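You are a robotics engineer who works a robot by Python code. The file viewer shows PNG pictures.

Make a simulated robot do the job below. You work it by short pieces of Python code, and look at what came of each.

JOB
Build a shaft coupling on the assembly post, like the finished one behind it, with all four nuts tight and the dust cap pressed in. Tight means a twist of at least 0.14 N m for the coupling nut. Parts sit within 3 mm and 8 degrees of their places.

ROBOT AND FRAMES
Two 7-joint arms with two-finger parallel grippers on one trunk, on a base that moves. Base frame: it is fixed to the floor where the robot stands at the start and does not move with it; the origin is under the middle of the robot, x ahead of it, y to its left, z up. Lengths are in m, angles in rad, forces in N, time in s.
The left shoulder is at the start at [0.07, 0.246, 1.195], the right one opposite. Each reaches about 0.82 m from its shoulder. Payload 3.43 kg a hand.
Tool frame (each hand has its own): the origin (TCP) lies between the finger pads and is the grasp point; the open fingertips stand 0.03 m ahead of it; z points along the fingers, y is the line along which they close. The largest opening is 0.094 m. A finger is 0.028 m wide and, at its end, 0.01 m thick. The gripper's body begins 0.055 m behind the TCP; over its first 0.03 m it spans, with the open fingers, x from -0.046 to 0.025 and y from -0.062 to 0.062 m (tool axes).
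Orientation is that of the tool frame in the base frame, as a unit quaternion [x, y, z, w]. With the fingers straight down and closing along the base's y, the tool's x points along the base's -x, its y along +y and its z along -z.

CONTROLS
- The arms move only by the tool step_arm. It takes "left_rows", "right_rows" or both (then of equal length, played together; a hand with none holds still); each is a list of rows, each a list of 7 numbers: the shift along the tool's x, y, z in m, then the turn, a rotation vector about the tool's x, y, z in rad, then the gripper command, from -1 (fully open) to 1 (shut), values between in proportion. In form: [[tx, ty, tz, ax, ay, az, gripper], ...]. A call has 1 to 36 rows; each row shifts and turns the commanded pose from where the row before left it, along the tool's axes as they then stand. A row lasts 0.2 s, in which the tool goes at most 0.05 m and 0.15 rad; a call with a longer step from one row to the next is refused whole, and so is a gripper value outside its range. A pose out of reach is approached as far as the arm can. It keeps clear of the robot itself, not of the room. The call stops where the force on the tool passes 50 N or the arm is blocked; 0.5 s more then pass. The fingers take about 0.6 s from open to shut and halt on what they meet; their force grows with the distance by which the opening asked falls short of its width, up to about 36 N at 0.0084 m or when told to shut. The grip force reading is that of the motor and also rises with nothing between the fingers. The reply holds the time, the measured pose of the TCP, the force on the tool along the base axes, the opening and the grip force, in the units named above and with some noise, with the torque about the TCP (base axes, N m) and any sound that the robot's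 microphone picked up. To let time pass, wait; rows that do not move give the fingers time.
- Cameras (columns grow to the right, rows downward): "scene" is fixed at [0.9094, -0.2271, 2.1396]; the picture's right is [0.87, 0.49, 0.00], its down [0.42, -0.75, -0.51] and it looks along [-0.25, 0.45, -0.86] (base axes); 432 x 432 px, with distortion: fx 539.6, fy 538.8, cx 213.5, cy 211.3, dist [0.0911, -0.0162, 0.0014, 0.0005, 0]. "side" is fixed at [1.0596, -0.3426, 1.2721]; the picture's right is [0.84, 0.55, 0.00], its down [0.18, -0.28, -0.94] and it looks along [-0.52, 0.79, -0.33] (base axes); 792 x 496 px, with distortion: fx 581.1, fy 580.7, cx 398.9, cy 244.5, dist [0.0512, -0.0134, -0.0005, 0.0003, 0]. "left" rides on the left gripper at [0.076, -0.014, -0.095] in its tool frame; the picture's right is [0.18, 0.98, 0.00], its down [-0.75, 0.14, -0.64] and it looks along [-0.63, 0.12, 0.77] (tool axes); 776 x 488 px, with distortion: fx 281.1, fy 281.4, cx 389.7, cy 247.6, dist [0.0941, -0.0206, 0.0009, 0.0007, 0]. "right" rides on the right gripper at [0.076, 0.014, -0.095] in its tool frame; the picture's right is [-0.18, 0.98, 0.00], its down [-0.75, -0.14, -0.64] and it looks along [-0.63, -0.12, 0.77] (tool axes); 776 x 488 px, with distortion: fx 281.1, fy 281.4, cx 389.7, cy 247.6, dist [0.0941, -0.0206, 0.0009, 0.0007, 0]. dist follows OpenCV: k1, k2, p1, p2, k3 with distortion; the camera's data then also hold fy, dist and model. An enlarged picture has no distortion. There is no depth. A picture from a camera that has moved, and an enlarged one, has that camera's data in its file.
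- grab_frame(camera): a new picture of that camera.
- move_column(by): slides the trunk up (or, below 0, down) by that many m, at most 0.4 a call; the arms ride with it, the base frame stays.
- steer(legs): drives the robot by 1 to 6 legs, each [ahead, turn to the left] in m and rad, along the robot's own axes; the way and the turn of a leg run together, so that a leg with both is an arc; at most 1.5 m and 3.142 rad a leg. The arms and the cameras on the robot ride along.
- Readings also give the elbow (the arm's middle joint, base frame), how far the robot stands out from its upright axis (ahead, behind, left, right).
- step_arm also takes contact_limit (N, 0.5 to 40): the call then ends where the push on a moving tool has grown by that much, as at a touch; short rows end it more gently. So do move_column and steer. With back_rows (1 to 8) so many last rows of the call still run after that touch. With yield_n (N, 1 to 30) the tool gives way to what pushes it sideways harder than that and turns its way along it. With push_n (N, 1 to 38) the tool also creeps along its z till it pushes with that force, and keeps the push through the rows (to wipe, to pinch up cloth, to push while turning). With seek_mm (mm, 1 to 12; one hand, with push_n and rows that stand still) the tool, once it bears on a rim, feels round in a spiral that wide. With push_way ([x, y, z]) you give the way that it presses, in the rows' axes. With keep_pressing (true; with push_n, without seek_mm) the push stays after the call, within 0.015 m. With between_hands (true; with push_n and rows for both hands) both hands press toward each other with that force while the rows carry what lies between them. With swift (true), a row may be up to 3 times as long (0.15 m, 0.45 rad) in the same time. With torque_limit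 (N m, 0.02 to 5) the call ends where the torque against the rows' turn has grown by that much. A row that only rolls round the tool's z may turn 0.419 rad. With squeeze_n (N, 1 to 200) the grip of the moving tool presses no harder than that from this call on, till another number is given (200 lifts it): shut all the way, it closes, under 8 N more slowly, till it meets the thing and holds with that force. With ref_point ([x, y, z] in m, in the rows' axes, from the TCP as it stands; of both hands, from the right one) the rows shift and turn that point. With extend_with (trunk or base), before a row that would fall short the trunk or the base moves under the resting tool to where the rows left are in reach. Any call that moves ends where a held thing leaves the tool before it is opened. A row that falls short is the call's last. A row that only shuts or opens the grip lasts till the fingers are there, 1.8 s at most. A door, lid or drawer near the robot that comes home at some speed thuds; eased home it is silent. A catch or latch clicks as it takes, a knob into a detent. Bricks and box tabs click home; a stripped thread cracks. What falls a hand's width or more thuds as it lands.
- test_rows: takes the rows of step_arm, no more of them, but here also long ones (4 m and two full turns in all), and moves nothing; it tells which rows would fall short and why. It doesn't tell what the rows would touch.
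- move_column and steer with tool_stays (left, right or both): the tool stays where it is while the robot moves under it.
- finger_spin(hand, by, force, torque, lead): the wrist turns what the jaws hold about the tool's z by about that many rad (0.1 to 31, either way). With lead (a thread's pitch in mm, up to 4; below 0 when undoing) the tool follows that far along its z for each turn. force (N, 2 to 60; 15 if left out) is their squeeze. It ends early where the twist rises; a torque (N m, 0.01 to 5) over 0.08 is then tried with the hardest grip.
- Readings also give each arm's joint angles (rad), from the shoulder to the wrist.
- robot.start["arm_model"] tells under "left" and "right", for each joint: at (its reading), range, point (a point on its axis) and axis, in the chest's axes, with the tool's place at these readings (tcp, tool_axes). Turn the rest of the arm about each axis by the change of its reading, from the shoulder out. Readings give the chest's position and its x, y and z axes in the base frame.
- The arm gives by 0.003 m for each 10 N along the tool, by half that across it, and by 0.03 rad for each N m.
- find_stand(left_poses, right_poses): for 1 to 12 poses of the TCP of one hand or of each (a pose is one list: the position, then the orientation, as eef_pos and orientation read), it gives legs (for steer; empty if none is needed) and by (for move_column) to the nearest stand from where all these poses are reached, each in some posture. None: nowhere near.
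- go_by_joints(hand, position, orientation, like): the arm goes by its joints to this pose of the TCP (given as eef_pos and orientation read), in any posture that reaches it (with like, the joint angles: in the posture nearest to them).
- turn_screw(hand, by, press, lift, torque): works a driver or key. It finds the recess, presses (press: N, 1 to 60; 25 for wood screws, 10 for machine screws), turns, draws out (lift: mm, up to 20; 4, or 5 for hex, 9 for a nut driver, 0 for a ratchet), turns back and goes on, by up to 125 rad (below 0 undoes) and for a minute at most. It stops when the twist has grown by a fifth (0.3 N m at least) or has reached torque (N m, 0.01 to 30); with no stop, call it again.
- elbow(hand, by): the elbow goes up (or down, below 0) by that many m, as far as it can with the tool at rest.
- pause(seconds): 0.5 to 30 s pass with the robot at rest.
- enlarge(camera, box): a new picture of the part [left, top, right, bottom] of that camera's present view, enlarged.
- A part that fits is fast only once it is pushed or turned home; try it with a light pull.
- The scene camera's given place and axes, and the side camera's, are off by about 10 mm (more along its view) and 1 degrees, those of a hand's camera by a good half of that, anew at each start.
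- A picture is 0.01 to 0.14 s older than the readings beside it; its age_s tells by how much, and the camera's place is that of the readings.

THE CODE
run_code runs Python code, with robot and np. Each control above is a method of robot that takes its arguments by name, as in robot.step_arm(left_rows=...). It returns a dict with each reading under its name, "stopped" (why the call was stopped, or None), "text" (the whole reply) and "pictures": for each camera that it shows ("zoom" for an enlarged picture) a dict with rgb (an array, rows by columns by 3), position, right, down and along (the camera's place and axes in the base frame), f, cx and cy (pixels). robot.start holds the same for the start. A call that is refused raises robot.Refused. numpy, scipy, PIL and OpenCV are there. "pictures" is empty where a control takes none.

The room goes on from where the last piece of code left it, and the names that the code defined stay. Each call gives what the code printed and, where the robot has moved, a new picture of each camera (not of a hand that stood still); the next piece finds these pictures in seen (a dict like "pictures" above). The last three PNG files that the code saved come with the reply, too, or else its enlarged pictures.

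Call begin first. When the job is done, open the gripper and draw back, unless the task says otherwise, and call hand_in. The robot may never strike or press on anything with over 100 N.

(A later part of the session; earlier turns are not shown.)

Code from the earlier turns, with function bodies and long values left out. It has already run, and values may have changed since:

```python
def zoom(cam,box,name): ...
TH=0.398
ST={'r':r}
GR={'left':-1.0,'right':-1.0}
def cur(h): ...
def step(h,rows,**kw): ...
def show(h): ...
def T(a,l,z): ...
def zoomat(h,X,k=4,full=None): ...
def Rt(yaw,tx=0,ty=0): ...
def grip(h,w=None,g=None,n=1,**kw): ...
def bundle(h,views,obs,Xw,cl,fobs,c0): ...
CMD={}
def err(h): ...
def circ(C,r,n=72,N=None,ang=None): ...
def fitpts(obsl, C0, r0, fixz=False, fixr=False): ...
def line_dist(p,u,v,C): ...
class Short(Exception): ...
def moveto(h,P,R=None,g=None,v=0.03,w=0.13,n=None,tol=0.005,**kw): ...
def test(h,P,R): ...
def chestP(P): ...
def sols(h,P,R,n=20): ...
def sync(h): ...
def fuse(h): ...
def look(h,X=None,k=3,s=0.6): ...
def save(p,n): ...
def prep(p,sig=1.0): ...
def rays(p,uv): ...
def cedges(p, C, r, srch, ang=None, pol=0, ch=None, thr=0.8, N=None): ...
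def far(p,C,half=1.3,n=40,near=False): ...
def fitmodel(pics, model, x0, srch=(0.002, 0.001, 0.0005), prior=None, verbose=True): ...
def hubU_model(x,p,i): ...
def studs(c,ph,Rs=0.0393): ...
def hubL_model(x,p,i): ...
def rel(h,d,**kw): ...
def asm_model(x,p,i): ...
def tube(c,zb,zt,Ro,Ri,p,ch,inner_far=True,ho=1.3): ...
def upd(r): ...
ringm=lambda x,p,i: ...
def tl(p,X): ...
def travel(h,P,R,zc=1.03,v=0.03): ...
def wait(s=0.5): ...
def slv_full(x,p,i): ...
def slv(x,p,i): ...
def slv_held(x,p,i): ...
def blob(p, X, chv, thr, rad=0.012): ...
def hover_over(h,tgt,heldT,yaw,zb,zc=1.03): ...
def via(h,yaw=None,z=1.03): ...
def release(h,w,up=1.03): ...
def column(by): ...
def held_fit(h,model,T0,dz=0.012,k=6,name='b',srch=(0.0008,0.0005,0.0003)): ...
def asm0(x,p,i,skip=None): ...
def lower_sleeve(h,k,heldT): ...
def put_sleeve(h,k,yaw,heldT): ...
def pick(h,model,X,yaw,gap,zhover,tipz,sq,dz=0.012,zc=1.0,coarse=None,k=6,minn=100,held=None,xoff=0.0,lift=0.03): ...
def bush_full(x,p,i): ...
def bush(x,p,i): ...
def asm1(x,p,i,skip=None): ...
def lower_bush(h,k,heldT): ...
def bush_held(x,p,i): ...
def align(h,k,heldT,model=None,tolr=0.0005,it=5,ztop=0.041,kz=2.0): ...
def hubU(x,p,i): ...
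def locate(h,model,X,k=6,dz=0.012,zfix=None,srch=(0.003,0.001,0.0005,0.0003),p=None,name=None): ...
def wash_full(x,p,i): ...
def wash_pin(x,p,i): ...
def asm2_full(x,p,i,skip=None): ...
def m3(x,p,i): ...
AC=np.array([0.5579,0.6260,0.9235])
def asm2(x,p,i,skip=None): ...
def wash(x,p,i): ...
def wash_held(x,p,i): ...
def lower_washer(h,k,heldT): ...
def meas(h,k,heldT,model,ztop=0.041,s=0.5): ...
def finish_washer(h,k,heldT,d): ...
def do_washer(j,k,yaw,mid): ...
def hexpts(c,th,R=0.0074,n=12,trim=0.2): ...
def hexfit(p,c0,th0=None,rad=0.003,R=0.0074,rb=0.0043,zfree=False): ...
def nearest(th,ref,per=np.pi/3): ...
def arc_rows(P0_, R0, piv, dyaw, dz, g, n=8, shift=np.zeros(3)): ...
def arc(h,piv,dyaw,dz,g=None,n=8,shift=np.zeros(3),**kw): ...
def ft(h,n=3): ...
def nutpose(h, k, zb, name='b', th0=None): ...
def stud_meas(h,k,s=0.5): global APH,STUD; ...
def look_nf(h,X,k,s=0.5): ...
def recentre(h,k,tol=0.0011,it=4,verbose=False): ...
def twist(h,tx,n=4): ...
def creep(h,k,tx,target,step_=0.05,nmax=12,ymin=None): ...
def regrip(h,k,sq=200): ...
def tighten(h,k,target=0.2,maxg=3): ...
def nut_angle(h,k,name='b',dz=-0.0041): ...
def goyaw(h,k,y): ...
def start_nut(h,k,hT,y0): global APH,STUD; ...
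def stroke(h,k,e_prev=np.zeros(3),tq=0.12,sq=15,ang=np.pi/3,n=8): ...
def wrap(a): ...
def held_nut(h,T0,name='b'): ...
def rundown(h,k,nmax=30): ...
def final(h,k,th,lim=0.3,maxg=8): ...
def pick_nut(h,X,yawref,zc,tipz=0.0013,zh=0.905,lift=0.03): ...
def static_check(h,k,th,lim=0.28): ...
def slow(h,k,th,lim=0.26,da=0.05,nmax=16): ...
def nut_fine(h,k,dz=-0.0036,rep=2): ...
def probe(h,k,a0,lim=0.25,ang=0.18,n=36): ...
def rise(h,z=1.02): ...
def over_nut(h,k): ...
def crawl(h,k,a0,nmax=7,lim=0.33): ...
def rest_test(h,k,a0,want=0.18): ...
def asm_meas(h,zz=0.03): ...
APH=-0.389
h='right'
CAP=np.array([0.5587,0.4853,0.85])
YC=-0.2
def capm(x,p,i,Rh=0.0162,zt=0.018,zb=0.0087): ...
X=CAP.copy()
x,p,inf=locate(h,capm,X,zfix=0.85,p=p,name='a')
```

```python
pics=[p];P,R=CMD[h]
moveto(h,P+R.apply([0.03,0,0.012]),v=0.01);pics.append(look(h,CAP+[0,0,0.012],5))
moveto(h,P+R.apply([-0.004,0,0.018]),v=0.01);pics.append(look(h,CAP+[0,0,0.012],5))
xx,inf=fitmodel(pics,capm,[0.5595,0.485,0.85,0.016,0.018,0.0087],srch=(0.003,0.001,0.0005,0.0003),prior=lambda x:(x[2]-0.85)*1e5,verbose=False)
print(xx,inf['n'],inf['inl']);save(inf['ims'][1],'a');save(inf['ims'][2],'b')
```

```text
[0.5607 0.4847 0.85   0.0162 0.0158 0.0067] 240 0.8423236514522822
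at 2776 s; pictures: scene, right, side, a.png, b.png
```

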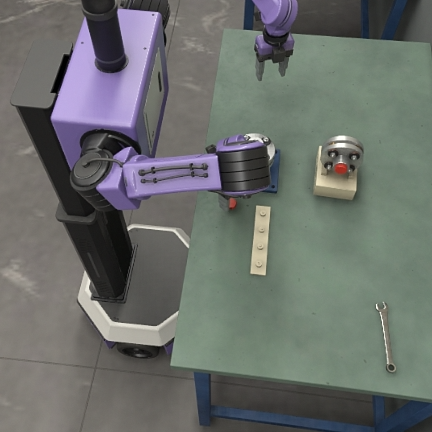

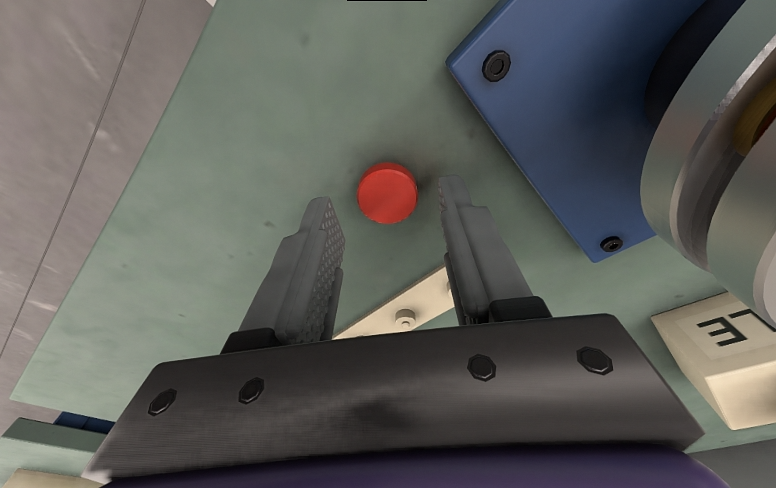

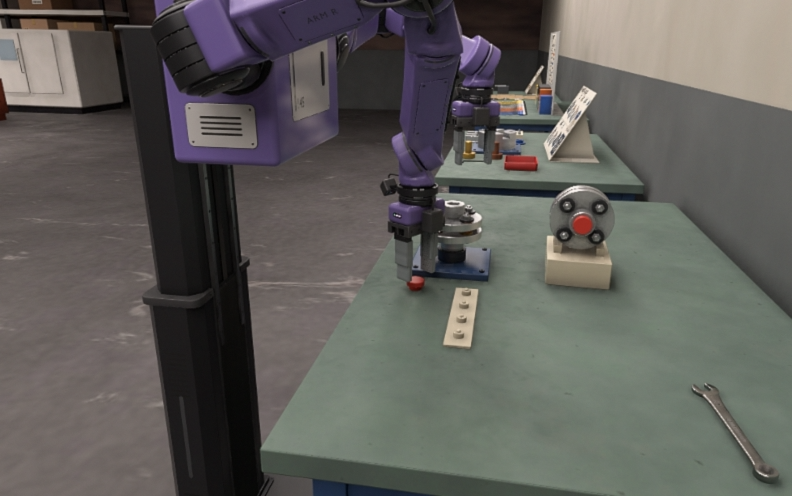

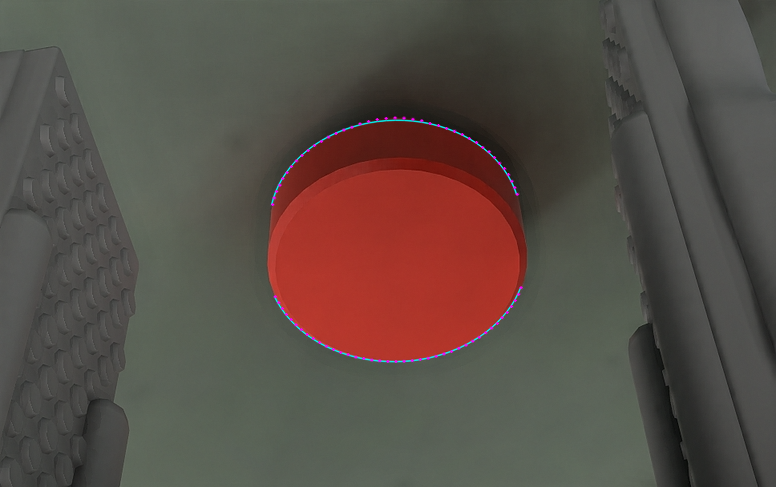

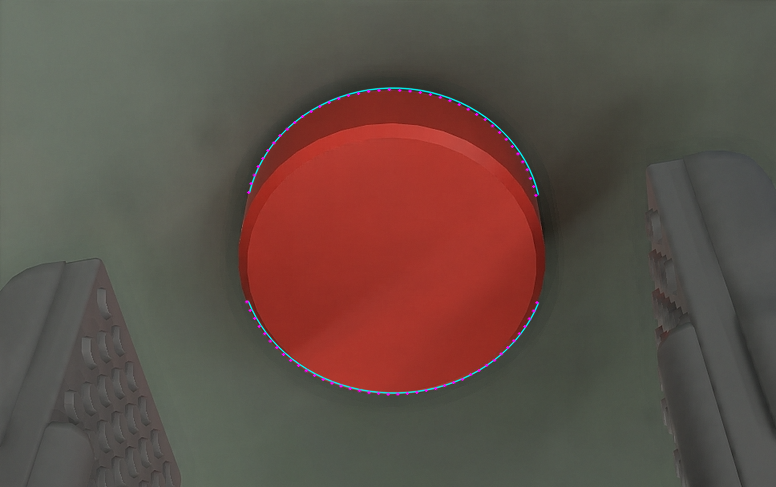

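```python
xx,inf=fitmodel(pics,capm,[0.5595,0.485,0.85,0.016,0.0177,0.0086],srch=(0.002,0.001,0.0005,0.0003),prior=lambda x:[(x[2]-0.85)*1e5,(x[4]-0.0177)*1e5],verbose=False)
print(xx,inf['n'],inf['inl'])
capf=lambda x,p,i:capm(np.r_[x[:3],xx[3:6]],p,i)
grip(h,0.044)
x,p,inf=locate(h,capf,xx[:3],zfix=0.85,k=5,name='a')
d=x[:3]-p['tcp']+[0,0,0.0108+0.0303];Pk=CMD[h][0]+d
moveto(h,np.r_[Pk[:2],CMD[h][0][2]],n=2);r=moveto(h,Pk,v=0.004,contact_limit=3);assert not r['stopped']
x,p,inf=locate(h,capf,x,zfix=0.85,k=4,name='a',srch=(0.0015,0.0005,0.0003));show(h)
zoom('side',[395,255,440,296],'c.png')
```

```text
[0.5598 0.4849 0.85   0.0158 0.0177 0.0077] 216 0.7752293577981652
  loc [0.5601 0.4847 0.8495] tool mm [ 1.79 -0.24 56.94] n 80 inl 0.99
  loc [0.5605 0.4848 0.85  ] tool mm [-0.4  -0.85 40.89] n 80 inl 0.98
right [0.5599 0.486  0.891 ] yaw -0.200 tilt [0. 0.] F [0.32, -0.02, 0.24] T [0.0, -0.02, -0.01] gap 0.0441 gf 0.1 q [1.929, 0.061, 0.744, 2.07, 1.333, 0.822, -0.895]
at 2780 s; pictures: scene, right, side, a.png, c.png
```

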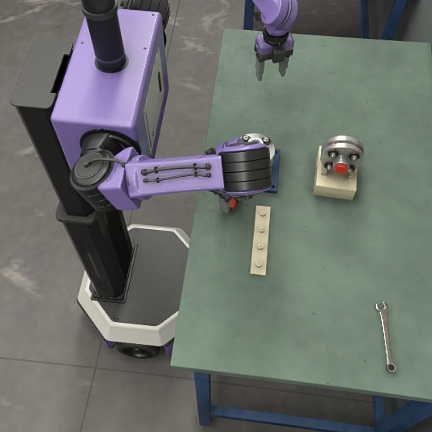

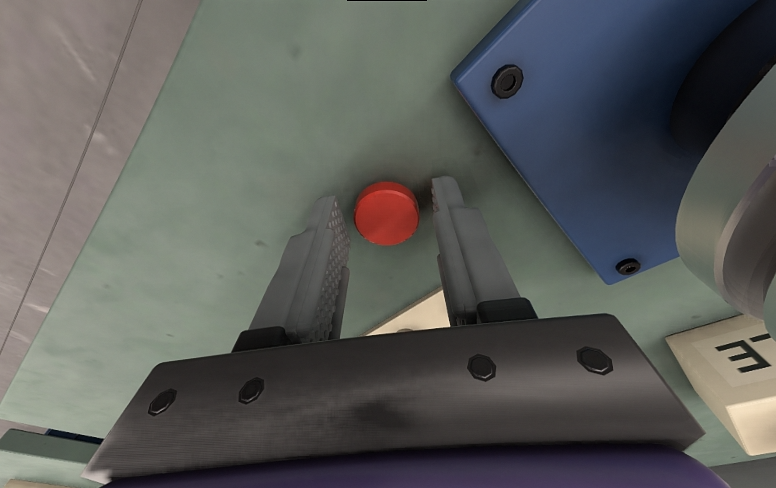

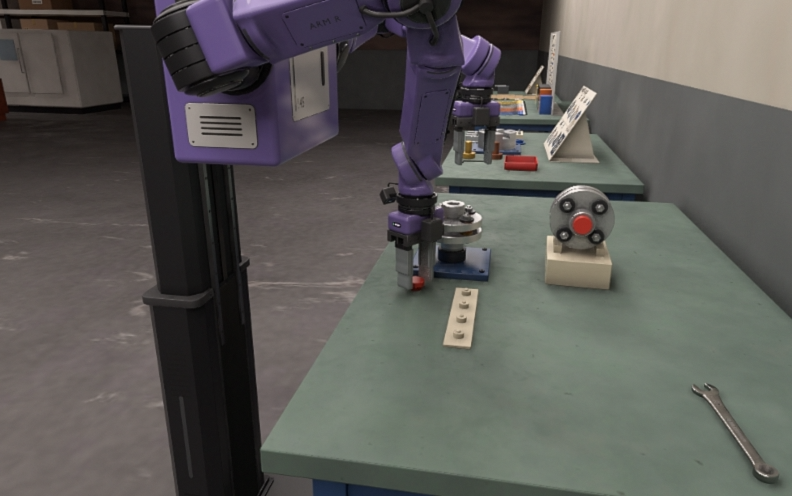

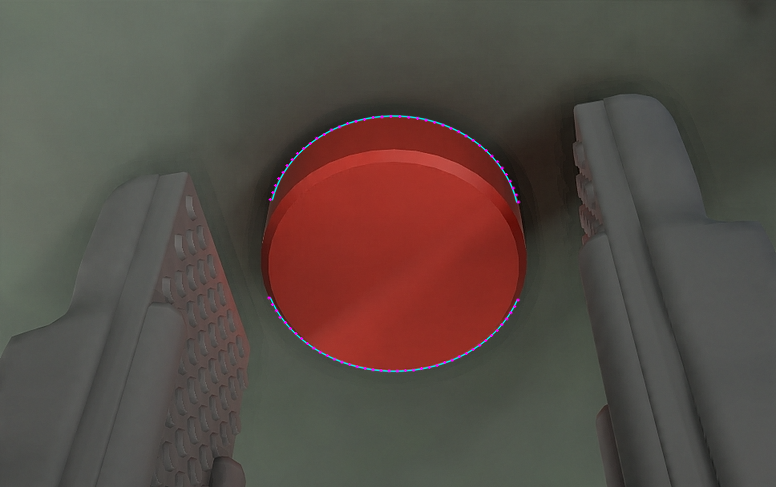

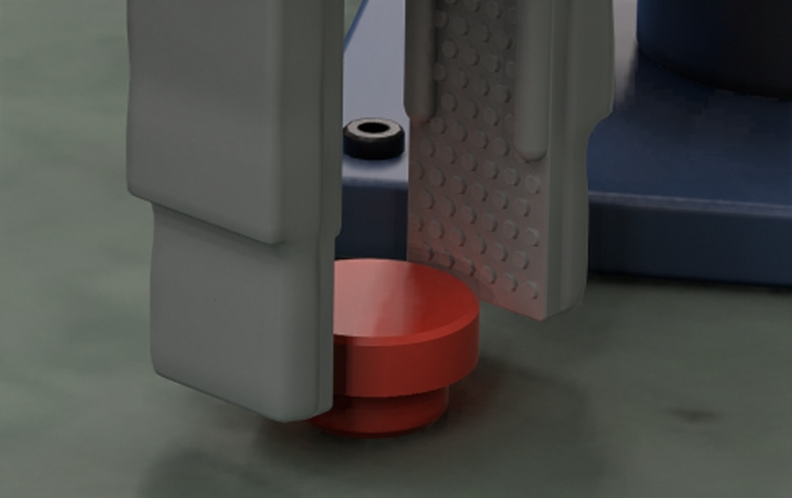

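```python
T0=tl(p,x[:3]);rel(h,CMD[h][1].apply([T0[0]*0.6,T0[1]*0.8,0.0003]),n=2)
grip(h,g=1,squeeze_n=20);wait(0.5);show(h)
rel(h,[0,0,0.03],v=0.008);wait(0.5)
cT,inf=held_fit(h,capf,[0,0,0.0406],0.012,4,srch=(0.0015,0.0005,0.0003));show(h)
zoom('side',[395,245,440,286],'c.png')
```

```text
right [0.5605 0.4853 0.8906] yaw -0.200 tilt [0. 0.] F [0.19, -0.12, -0.13] T [-0.04, 0.02, 0.0] gap 0.0305 gf 17.9 q [1.93, 0.065, 0.74, 2.073, 1.33, 0.82, -0.895]
  held [-0.5  -0.11 40.64] n 73 inl 0.93
right [0.5613 0.4841 0.9206] yaw -0.200 tilt [0. 0.] F [0.21, 0.01, -0.15] T [0.02, 0.03, 0.0] gap 0.0305 gf 17.7 q [2.002, 0.108, 0.789, 2.126, 1.393, 0.864, -0.951]
at 2785 s; pictures: scene, right, side, b.png, c.png
```

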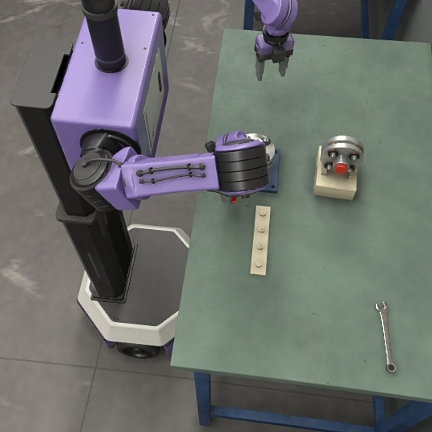

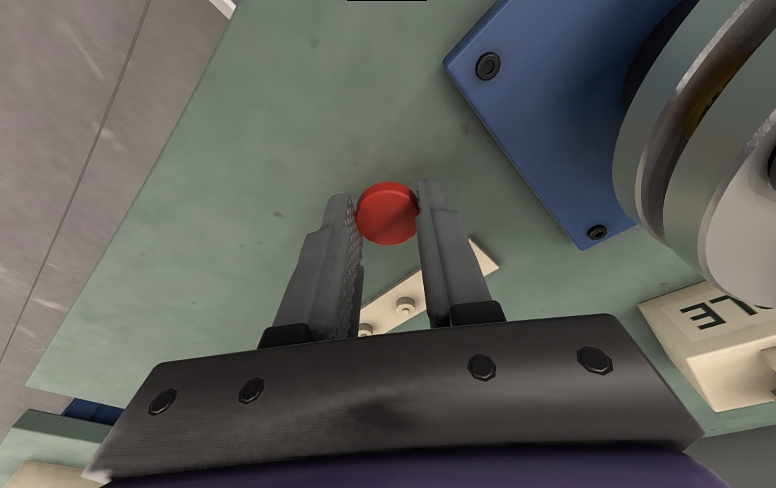

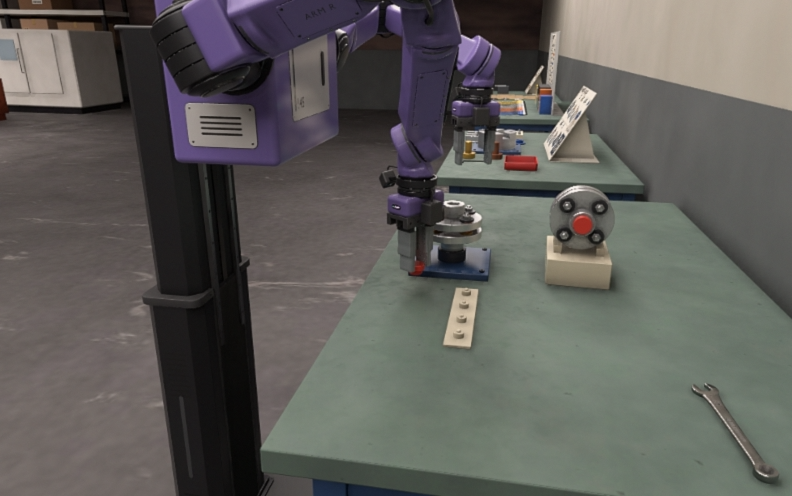

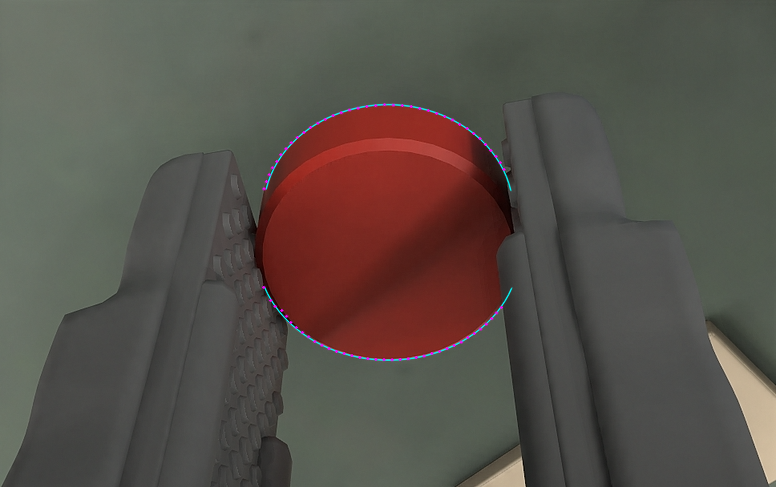

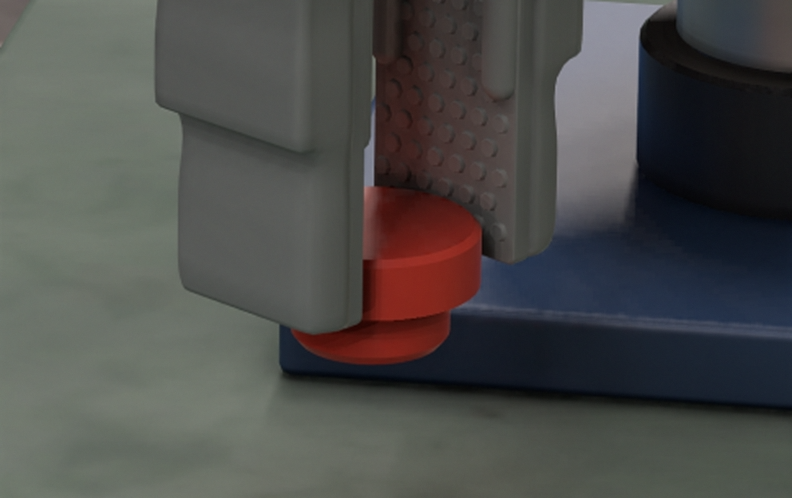

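```python
hover_over(h,AC,cT,-1.0,0.9745+0.016,zc=1.05);wait(0.5);show(h)
xa,pz=asm_meas(h);print('offset mm',(tl(pz,xa[:3]+[0,0,0.051])-cT)*1000)
zoom('side',[425,175,485,225],'c.png')
```

```text
right [0.5578 0.6261 1.0326] yaw -0.994 tilt [0.002 0.004] F [-0.29, -0.11, -0.33] T [0.03, 0.02, -0.03] gap 0.0305 gf 17.6 q [2.119, -0.124, 1.051, 1.689, 1.819, 1.175, -0.574]
asm [ 0.5582  0.6266  0.9254 -0.3776] 261 0.6259541984732825 tool [-0.2465  0.0673 55.7835]
offset mm [ 0.2516  0.1747 15.1389]
at 2792 s; pictures: scene, right, side, a.png, c.png
```

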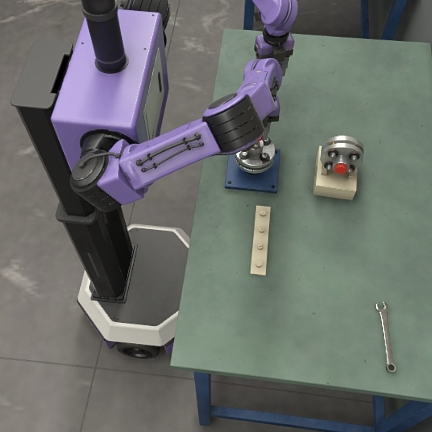

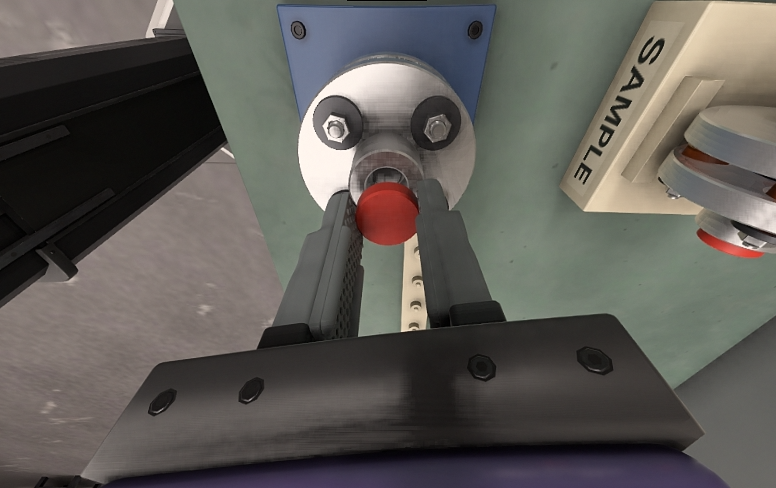

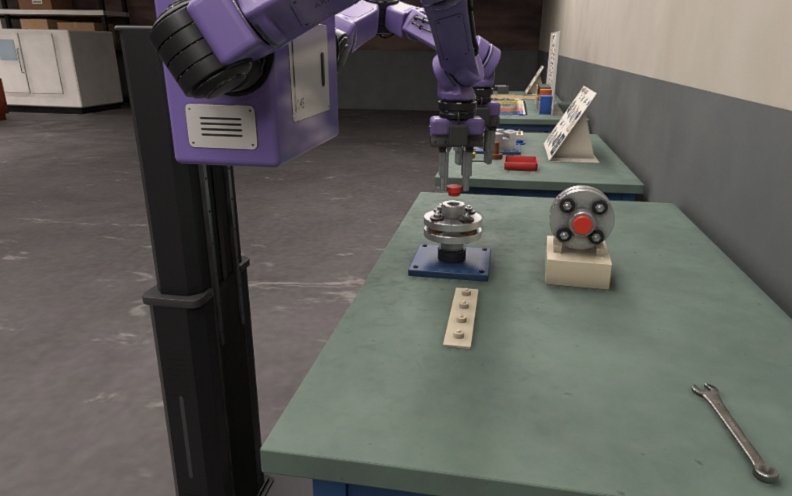

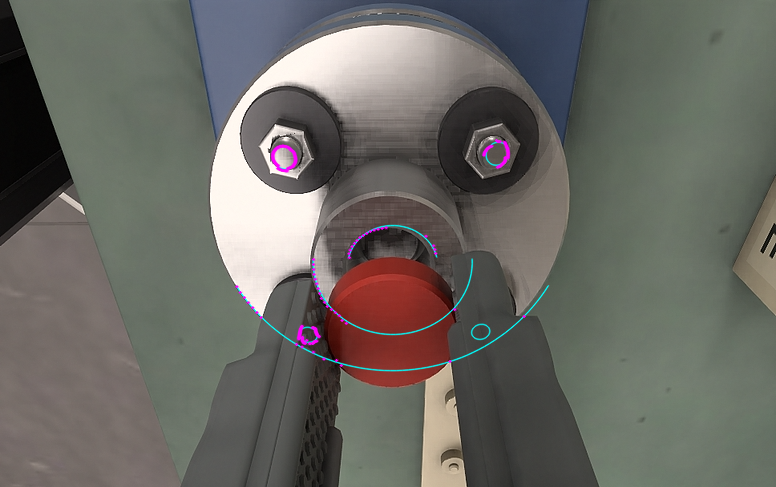

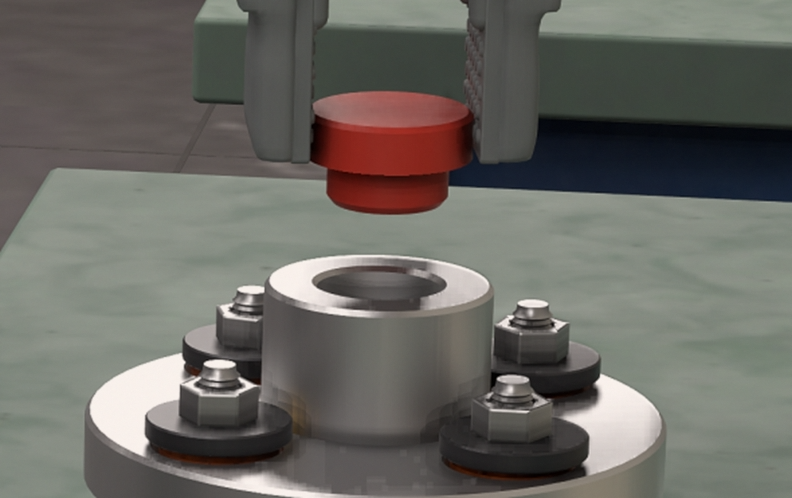

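```python
def asm3(x,p,i):
    c=np.array(x[:3]);S=studs(c,x[3]);ms=[]
    dd=[np.linalg.norm((s-p['position'])[:2]) for s in S]
    for j in np.argsort(dd)[:2]: ms.append(dict(C=S[j]+[0,0,0.041],r=0.0029))
    t=c+[0,0,0.0503]
    ms.append(dict(C=t,r=0.0222,ang=far(p,t,1.0,40,near=True)))
    return ms
def cap_meas():
    pz=look(h,AC+[0,0,0.04],2.5);best=None
    for sr in [(0.0015,0.0005,0.0003),(0.0007,0.0004,0.0003)]:
        xa,inf=fitmodel([pz],asm3,[*AC,APH],srch=sr,verbose=False,prior=lambda x:[(x[2]-AC[2])*1500])
        if best is None or inf['n']*inf['inl']>best[1]['n']*best[1]['inl']:best=(xa,inf)
    xa,inf=best;save(inf['ims'][0],'a');e=tl(pz,xa[:3]+[0,0,0.051])-cT
    print('asm',xa,inf['n'],'%.2f'%inf['inl'],'e mm',(e*1000).round(2));return e
rel(h,[0,0,-0.012],v=0.003)
e=cap_meas();e=cap_meas();show(h);zoom('side',[425,175,485,225],'c.png')
```

```text
asm [ 0.558   0.6258  0.9235 -0.3924] 201 0.76 e mm [-0.82 -0.28  4.78]
asm [ 0.5579  0.6259  0.9237 -0.3925] 195 0.73 e mm [-0.77 -0.36  4.71]
right [0.558  0.6276 1.0206] yaw -0.994 tilt [0.002 0.004] F [-0.04, 0.11, -0.12] T [0.0, -0.01, 0.02] gap 0.0305 gf 17.6 q [2.096, -0.136, 1.037, 1.686, 1.805, 1.152, -0.557]
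at 2795 s; pictures: scene, right, side, a.png, c.png
```

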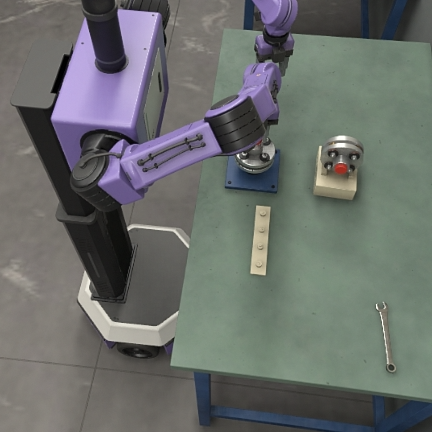

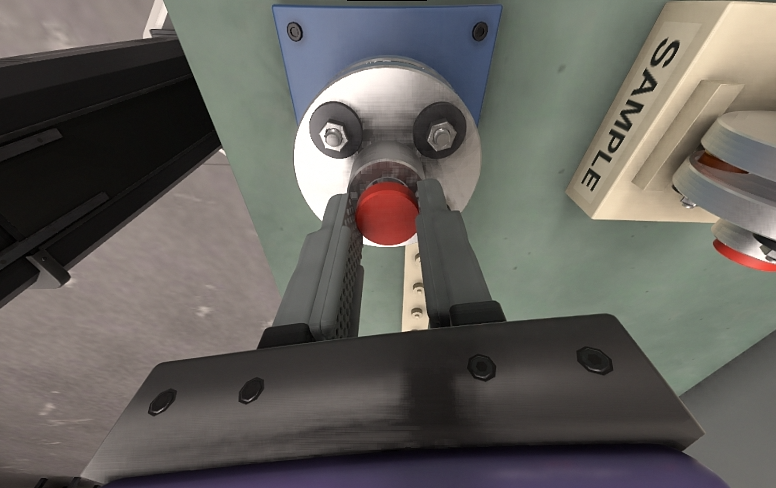

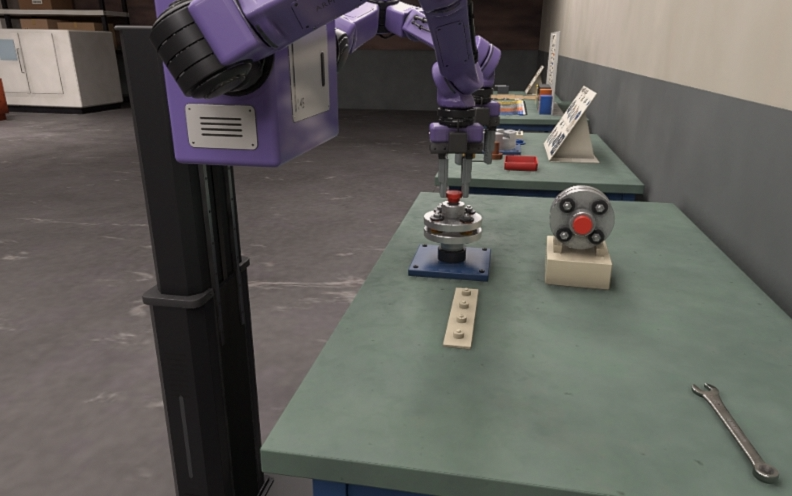

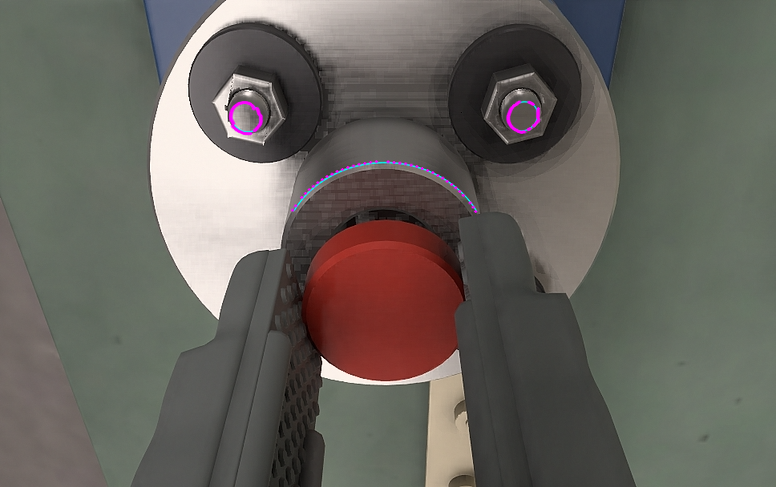

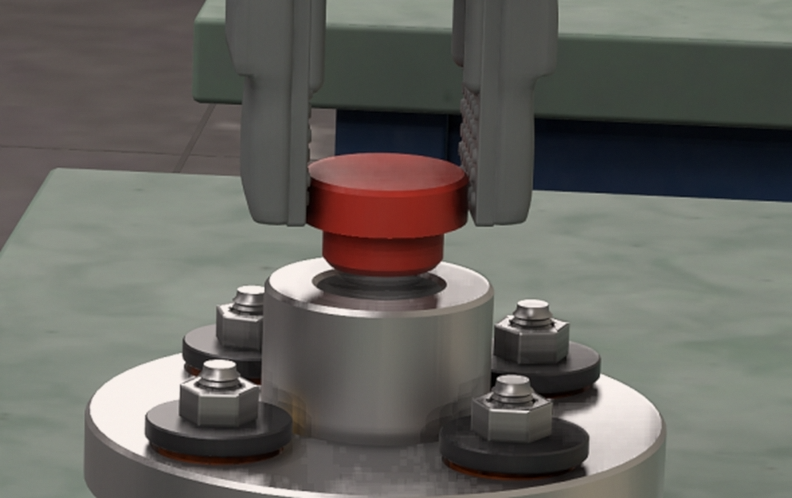

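```python
rel(h,CMD[h][1].apply([-0.0007,-0.0004,0]),n=2)
r=moveto(h,CMD[h][0]-[0,0,0.014],v=0.0008,contact_limit=4);wait(0.5);show(h)
e=cap_meas();zoom('side',[425,175,485,225],'c.png')
```

```text
STOP: stopped in row 20 (right hand): the force on the tool changed by as much as was asked; the commanded pose now lies on the row's line, as far along as the tool got
right [0.557  0.6273 1.0064] yaw -0.994 tilt [0.001 0.002] F [-0.19, -0.17, 0.75] T [0.0, 0.01, -0.01] gap 0.0305 gf 17.4 q [2.072, -0.147, 1.019, 1.681, 1.789, 1.131, -0.539]
asm [ 0.5577  0.6264  0.9234 -0.3897] 190 0.77 e mm [-0.19  0.12 -8.22]
at 2801 s; pictures: scene, right, side, a.png, c.png
```

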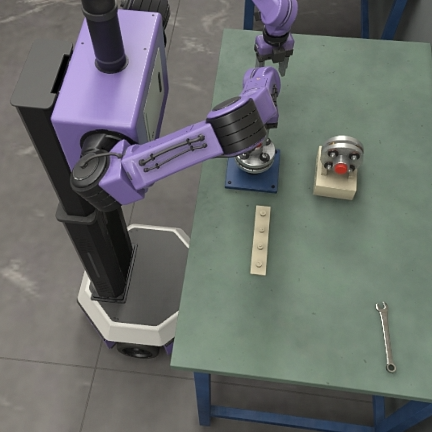

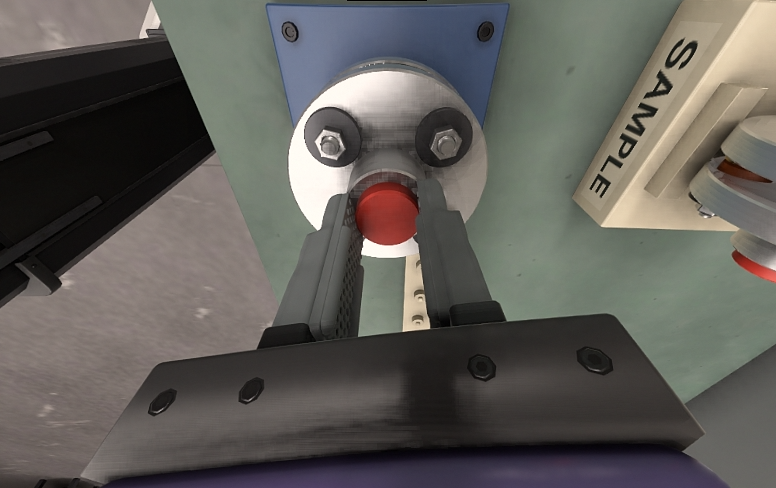

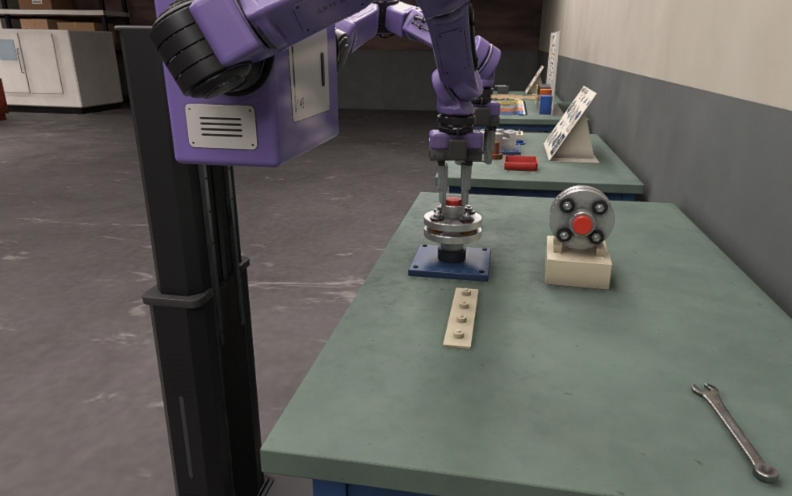

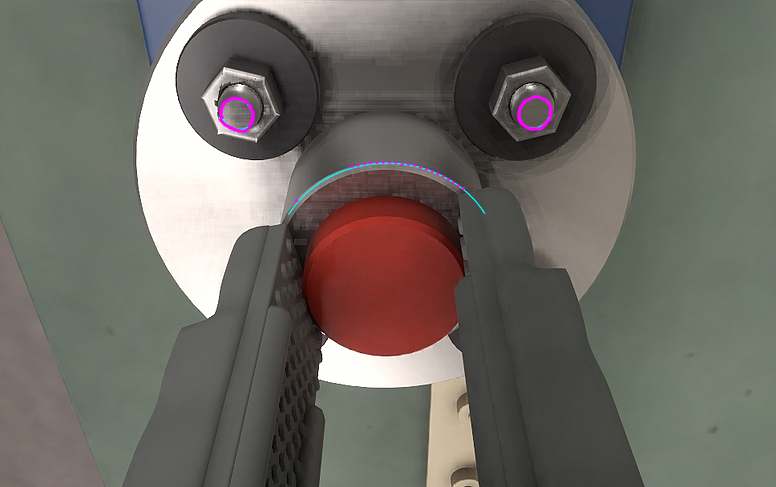

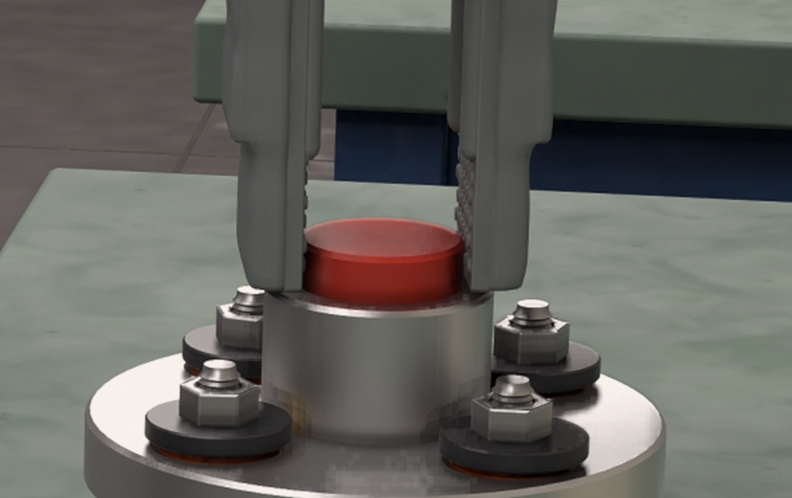

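```python
grip(h,0.042);rel(h,[0,0,0.018],v=0.005);wait(0.5)
zoom('side',[435,188,471,218],'a.png');pA=seen['side'] if False else None
grip(h,0.006);wait(0.5)
e=tl(look(h,AC+[0,0,0.06],3),AC+[0,0,0.06]);print(e)
r=moveto(h,CMD[h][0]-[0,0,0.016],v=0.001,contact_limit=3);show(h);zc0=cur(h)[0][2]
for f in (10,20,30):
    r=step(h,[[0,0,0,0,0,0,GR[h]]]*10,push_n=f);show(h);print(r['text'].split('\n')[0:2])
wait(0.5);sync(h);rel(h,[0,0,0.012],v=0.004,tol=0.012);wait(0.5);sync(h);show(h)
zoom('side',[435,188,471,218],'b.png')
```

```text
NOTE: ['heard: snap']
[-0.0007  0.0003  0.0418]
STOP: stopped in row 16 (right hand): the force on the tool changed by as much as was asked; the commanded pose now lies on the row's line, as far along as the tool got
right [0.5582 0.6272 1.0151] yaw -0.999 tilt [0. 0.] F [0.2, -1.0, -0.1] T [-0.05, 0.02, 0.01] gap 0.0071 gf 0.1 q [2.08, -0.136, 1.035, 1.682, 1.787, 1.154, -0.546]
right [0.5581 0.6271 1.015 ] yaw -1.001 tilt [0.003 0.001] F [0.46, -1.23, 9.42] T [-0.11, 0.0, -0.03] gap 0.0071 gf 0.2 q [2.077, -0.138, 1.035, 1.681, 1.785, 1.154, -0.545]
['time_s: 2812.7', 'left_eef_pos: [0.4924, 0.8376, 1.0411]']
right [0.5581 0.6271 1.015 ] yaw -0.999 tilt [0.003 0.005] F [1.35, -2.04, 18.57] T [-0.14, -0.03, 0.02] gap 0.0071 gf 0.1 q [2.075, -0.138, 1.035, 1.679, 1.784, 1.154, -0.545]
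['time_s: 2814.9', 'left_eef_pos: [0.4922, 0.8371, 1.0411]']
right [0.558  0.6271 1.0149] yaw -1.002 tilt [0.005 0.004] F [2.14, -2.91, 28.49] T [-0.15, 0.01, 0.06] gap 0.0071 gf 0.1 q [2.073, -0.14, 1.035, 1.676, 1.78, 1.154, -0.545]
['time_s: 2817.1', 'left_eef_pos: [0.4922, 0.8363, 1.042]']
right [0.5581 0.6275 1.0151] yaw -0.999 tilt [0.003 0.001] F [0.22, -0.53, 0.75] T [0.01, 0.0, 0.01] gap 0.0071 gf 0.0 q [2.075, -0.134, 1.038, 1.682, 1.778, 1.159, -0.545]
at 2819 s; pictures: scene, right, side, a.png, b.png
```

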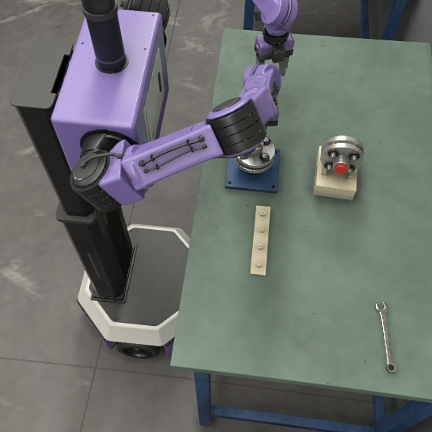

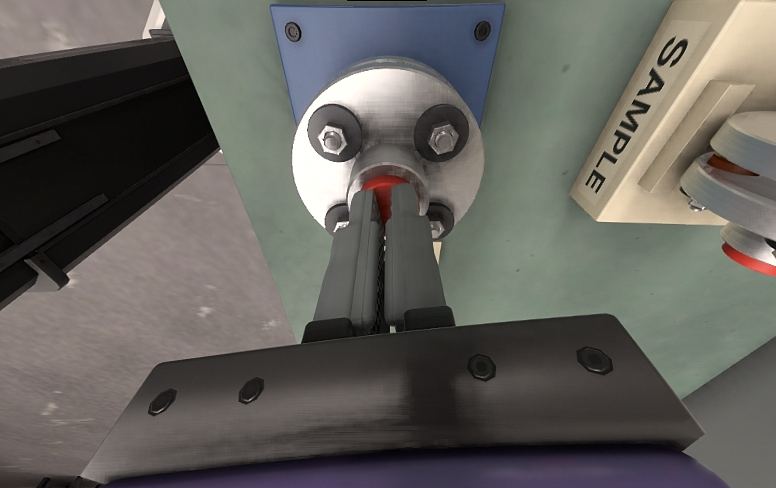

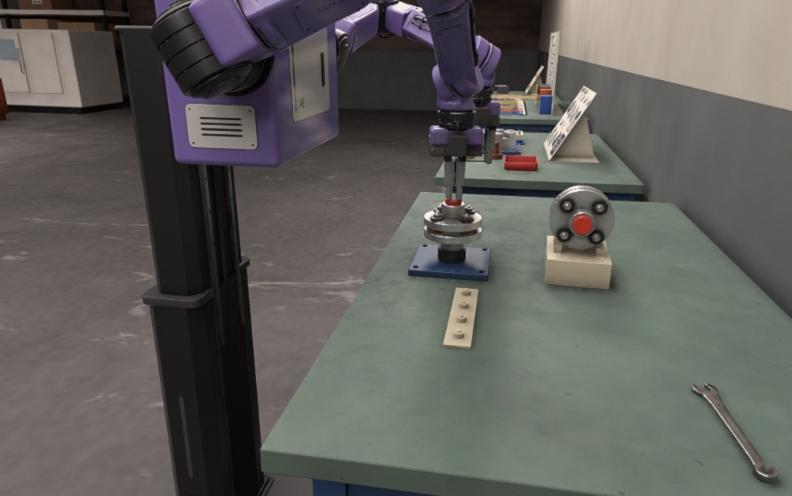

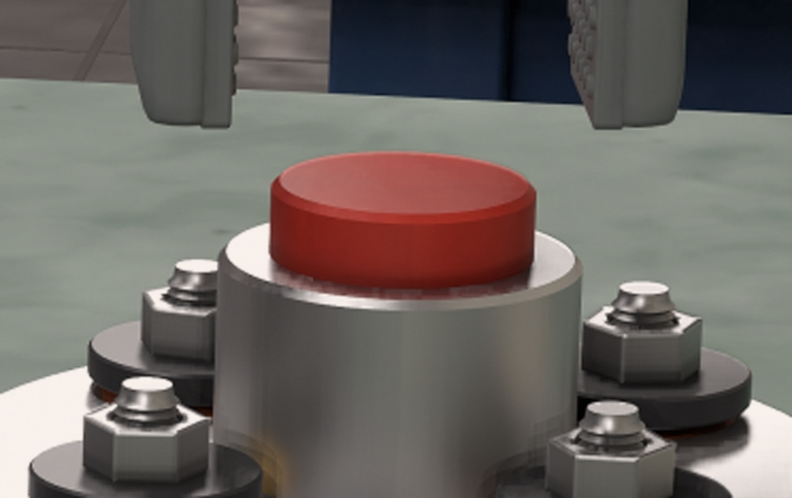

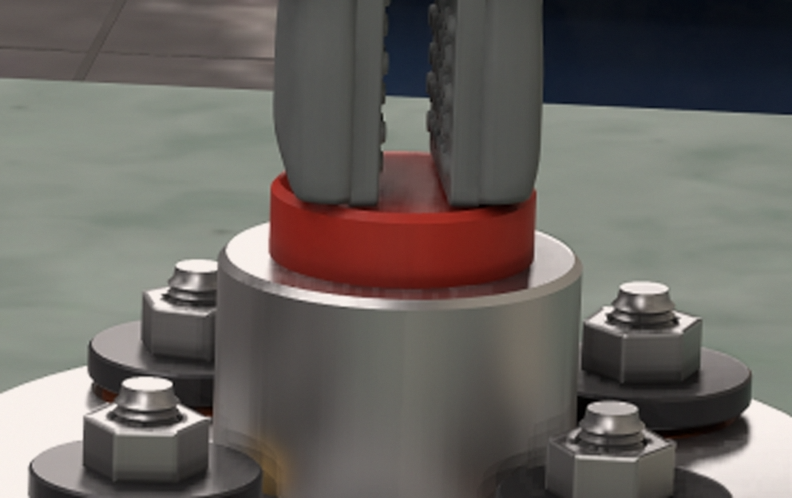

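```python
rel(h,[0,0,0.008],v=0.004);wait(0.5);grip(h,0.042);wait(0.5)
r=moveto(h,np.r_[CMD[h][0][:2],1.0075],v=0.002,contact_limit=3);assert not r['stopped']
grip(h,g=1,squeeze_n=12);wait(0.5);print('held',ft(h,2),cur(h)[0]);
for i in range(6):
    rel(h,[0,0,0.0005],n=1);F,Tq=ft(h,1);print(F,cur(h)[0][2])
    if F[2]<-2.0:break
zoom('side',[435,188,471,218],'a.png')
rel(h,[0,0,-0.0005*(i+1)],n=2);print(ft(h,1));grip(h,0.042);rel(h,[0,0,0.016],v=0.005);wait(0.5)
zoom('side',[435,188,471,218],'b.png')
```

```text
held (array([0.485, 2.445, 0.655]), array([0.075, 0.   , 0.02 ])) [0.5566 0.627  1.0059]
[-1.26  1.94 -0.18] 1.006
[-1.03  1.32 -0.31] 1.0069
[-0.65  0.91  0.21] 1.0069
[-0.95  0.9  -1.51] 1.008
[-1.19  1.1  -1.29] 1.0081
[ 0.09  1.76 -2.15] 1.0083
(array([-1.12,  1.51,  1.6 ]), array([ 0.  ,  0.03, -0.02]))
at 2837 s; pictures: scene, right, side, a.png, b.png
```

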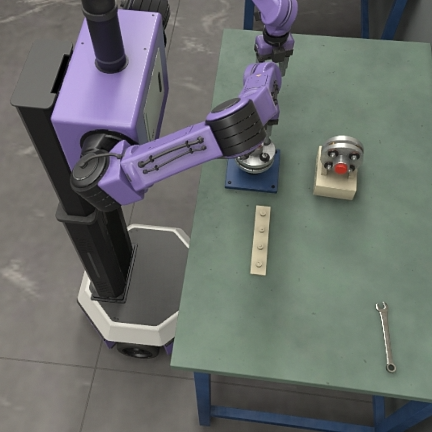

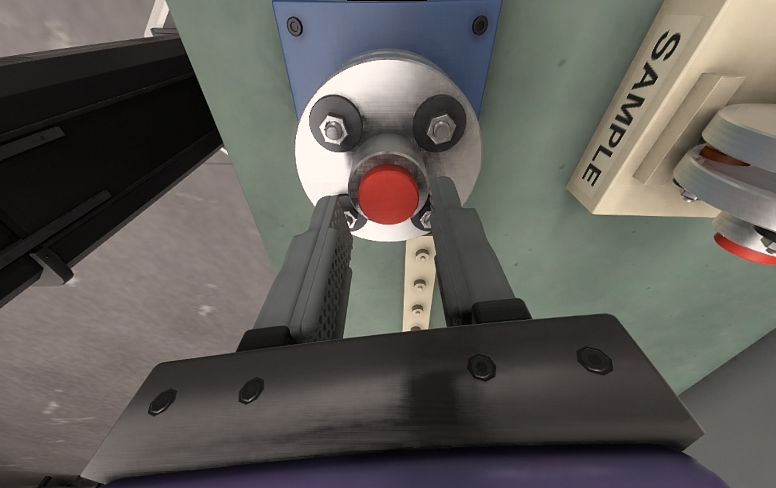

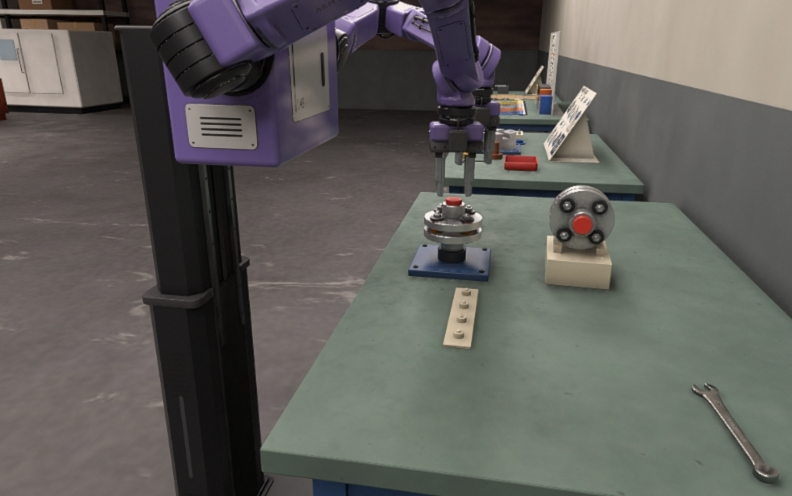

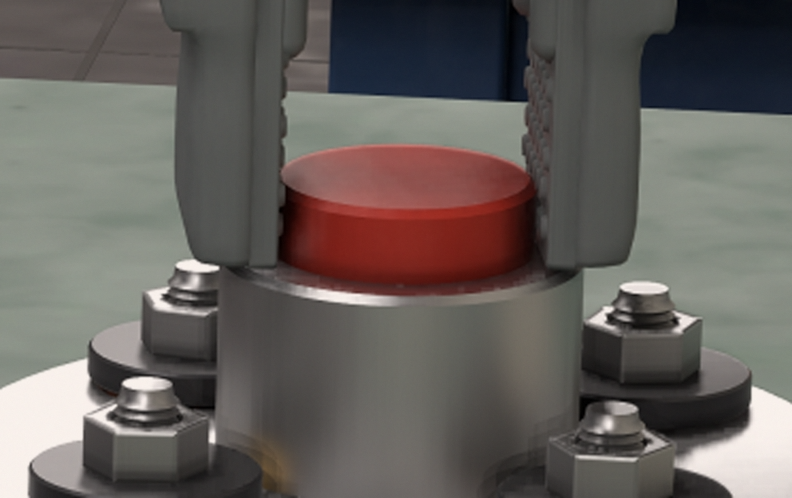

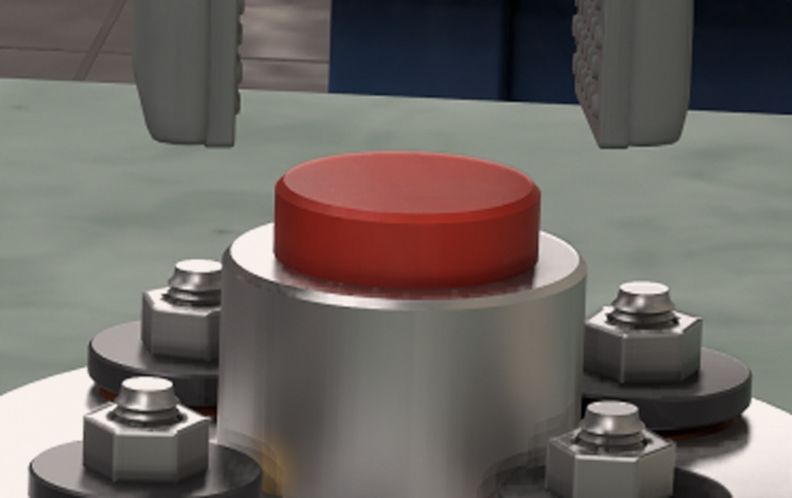

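```python
grip(h,0.006);wait(0.5)
r=moveto(h,CMD[h][0]-[0,0,0.012],v=0.001,contact_limit=3);show(h)
r=step(h,[[0,0,0,0,0,0,GR[h]]]*10,push_n=20);show(h)
step(h,[[0,0,-0.006,0,0,0,GR[h]]]*5);wait(0.5);sync(h);show(h)
moveto(h,np.r_[CMD[h][0][:2],1.06],-1.0,v=0.01);grip(h,0.06);wait(0.5)
xa,pz=asm_meas(h)
moveto(h,T(0.80,0.10,1.08),-1.0,v=0.025);wait(0.5)
zoom('side',[415,190,495,270],'b.png')
moveto('left',T(0.755,0.56,0.985),Rt(TH-1.57,0,-0.65),v=0.02);moveto('left',T(0.755,0.55,0.93),Rt(TH-1.57,0,-0.8),v=0.01);wait(0.5)
pl=zoomat('left',AC+[0,0,0.012],2.2)
from PIL import Image
Image.fromarray(np.ascontiguousarray(pl['rgb'][::-1,::-1])).save('c.png')
```

```text
STOP: stopped in row 12 (right hand): the force on the tool changed by as much as was asked; the commanded pose now lies on the row's line, as far along as the tool got
right [0.5575 0.626  1.0145] yaw -0.999 tilt [ 0.002 -0.001] F [-0.2, 0.3, 0.2] T [0.0, -0.07, 0.02] gap 0.0073 gf 0.1 q [2.066, -0.127, 1.044, 1.684, 1.766, 1.169, -0.545]
right [0.5574 0.6259 1.0144] yaw -0.999 tilt [0.002 0.004] F [0.04, -0.08, 17.76] T [-0.06, 0.02, -0.02] gap 0.0073 gf 0.1 q [2.063, -0.126, 1.044, 1.682, 1.761, 1.166, -0.543]
right [0.558  0.6254 1.0364] yaw -0.999 tilt [ 0.002 -0.001] F [0.28, 0.1, 0.14] T [0.01, 0.01, 0.02] gap 0.0073 gf 0.0 q [2.098, -0.103, 1.077, 1.693, 1.777, 1.215, -0.571]
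asm [ 0.5576  0.6258  0.9226 -0.3926] 406 0.7542997542997543 tool [ 0.8535  0.0554 86.149 ]
at 2858 s; pictures: scene, right, left, side, a.png, b.png, c.png
```

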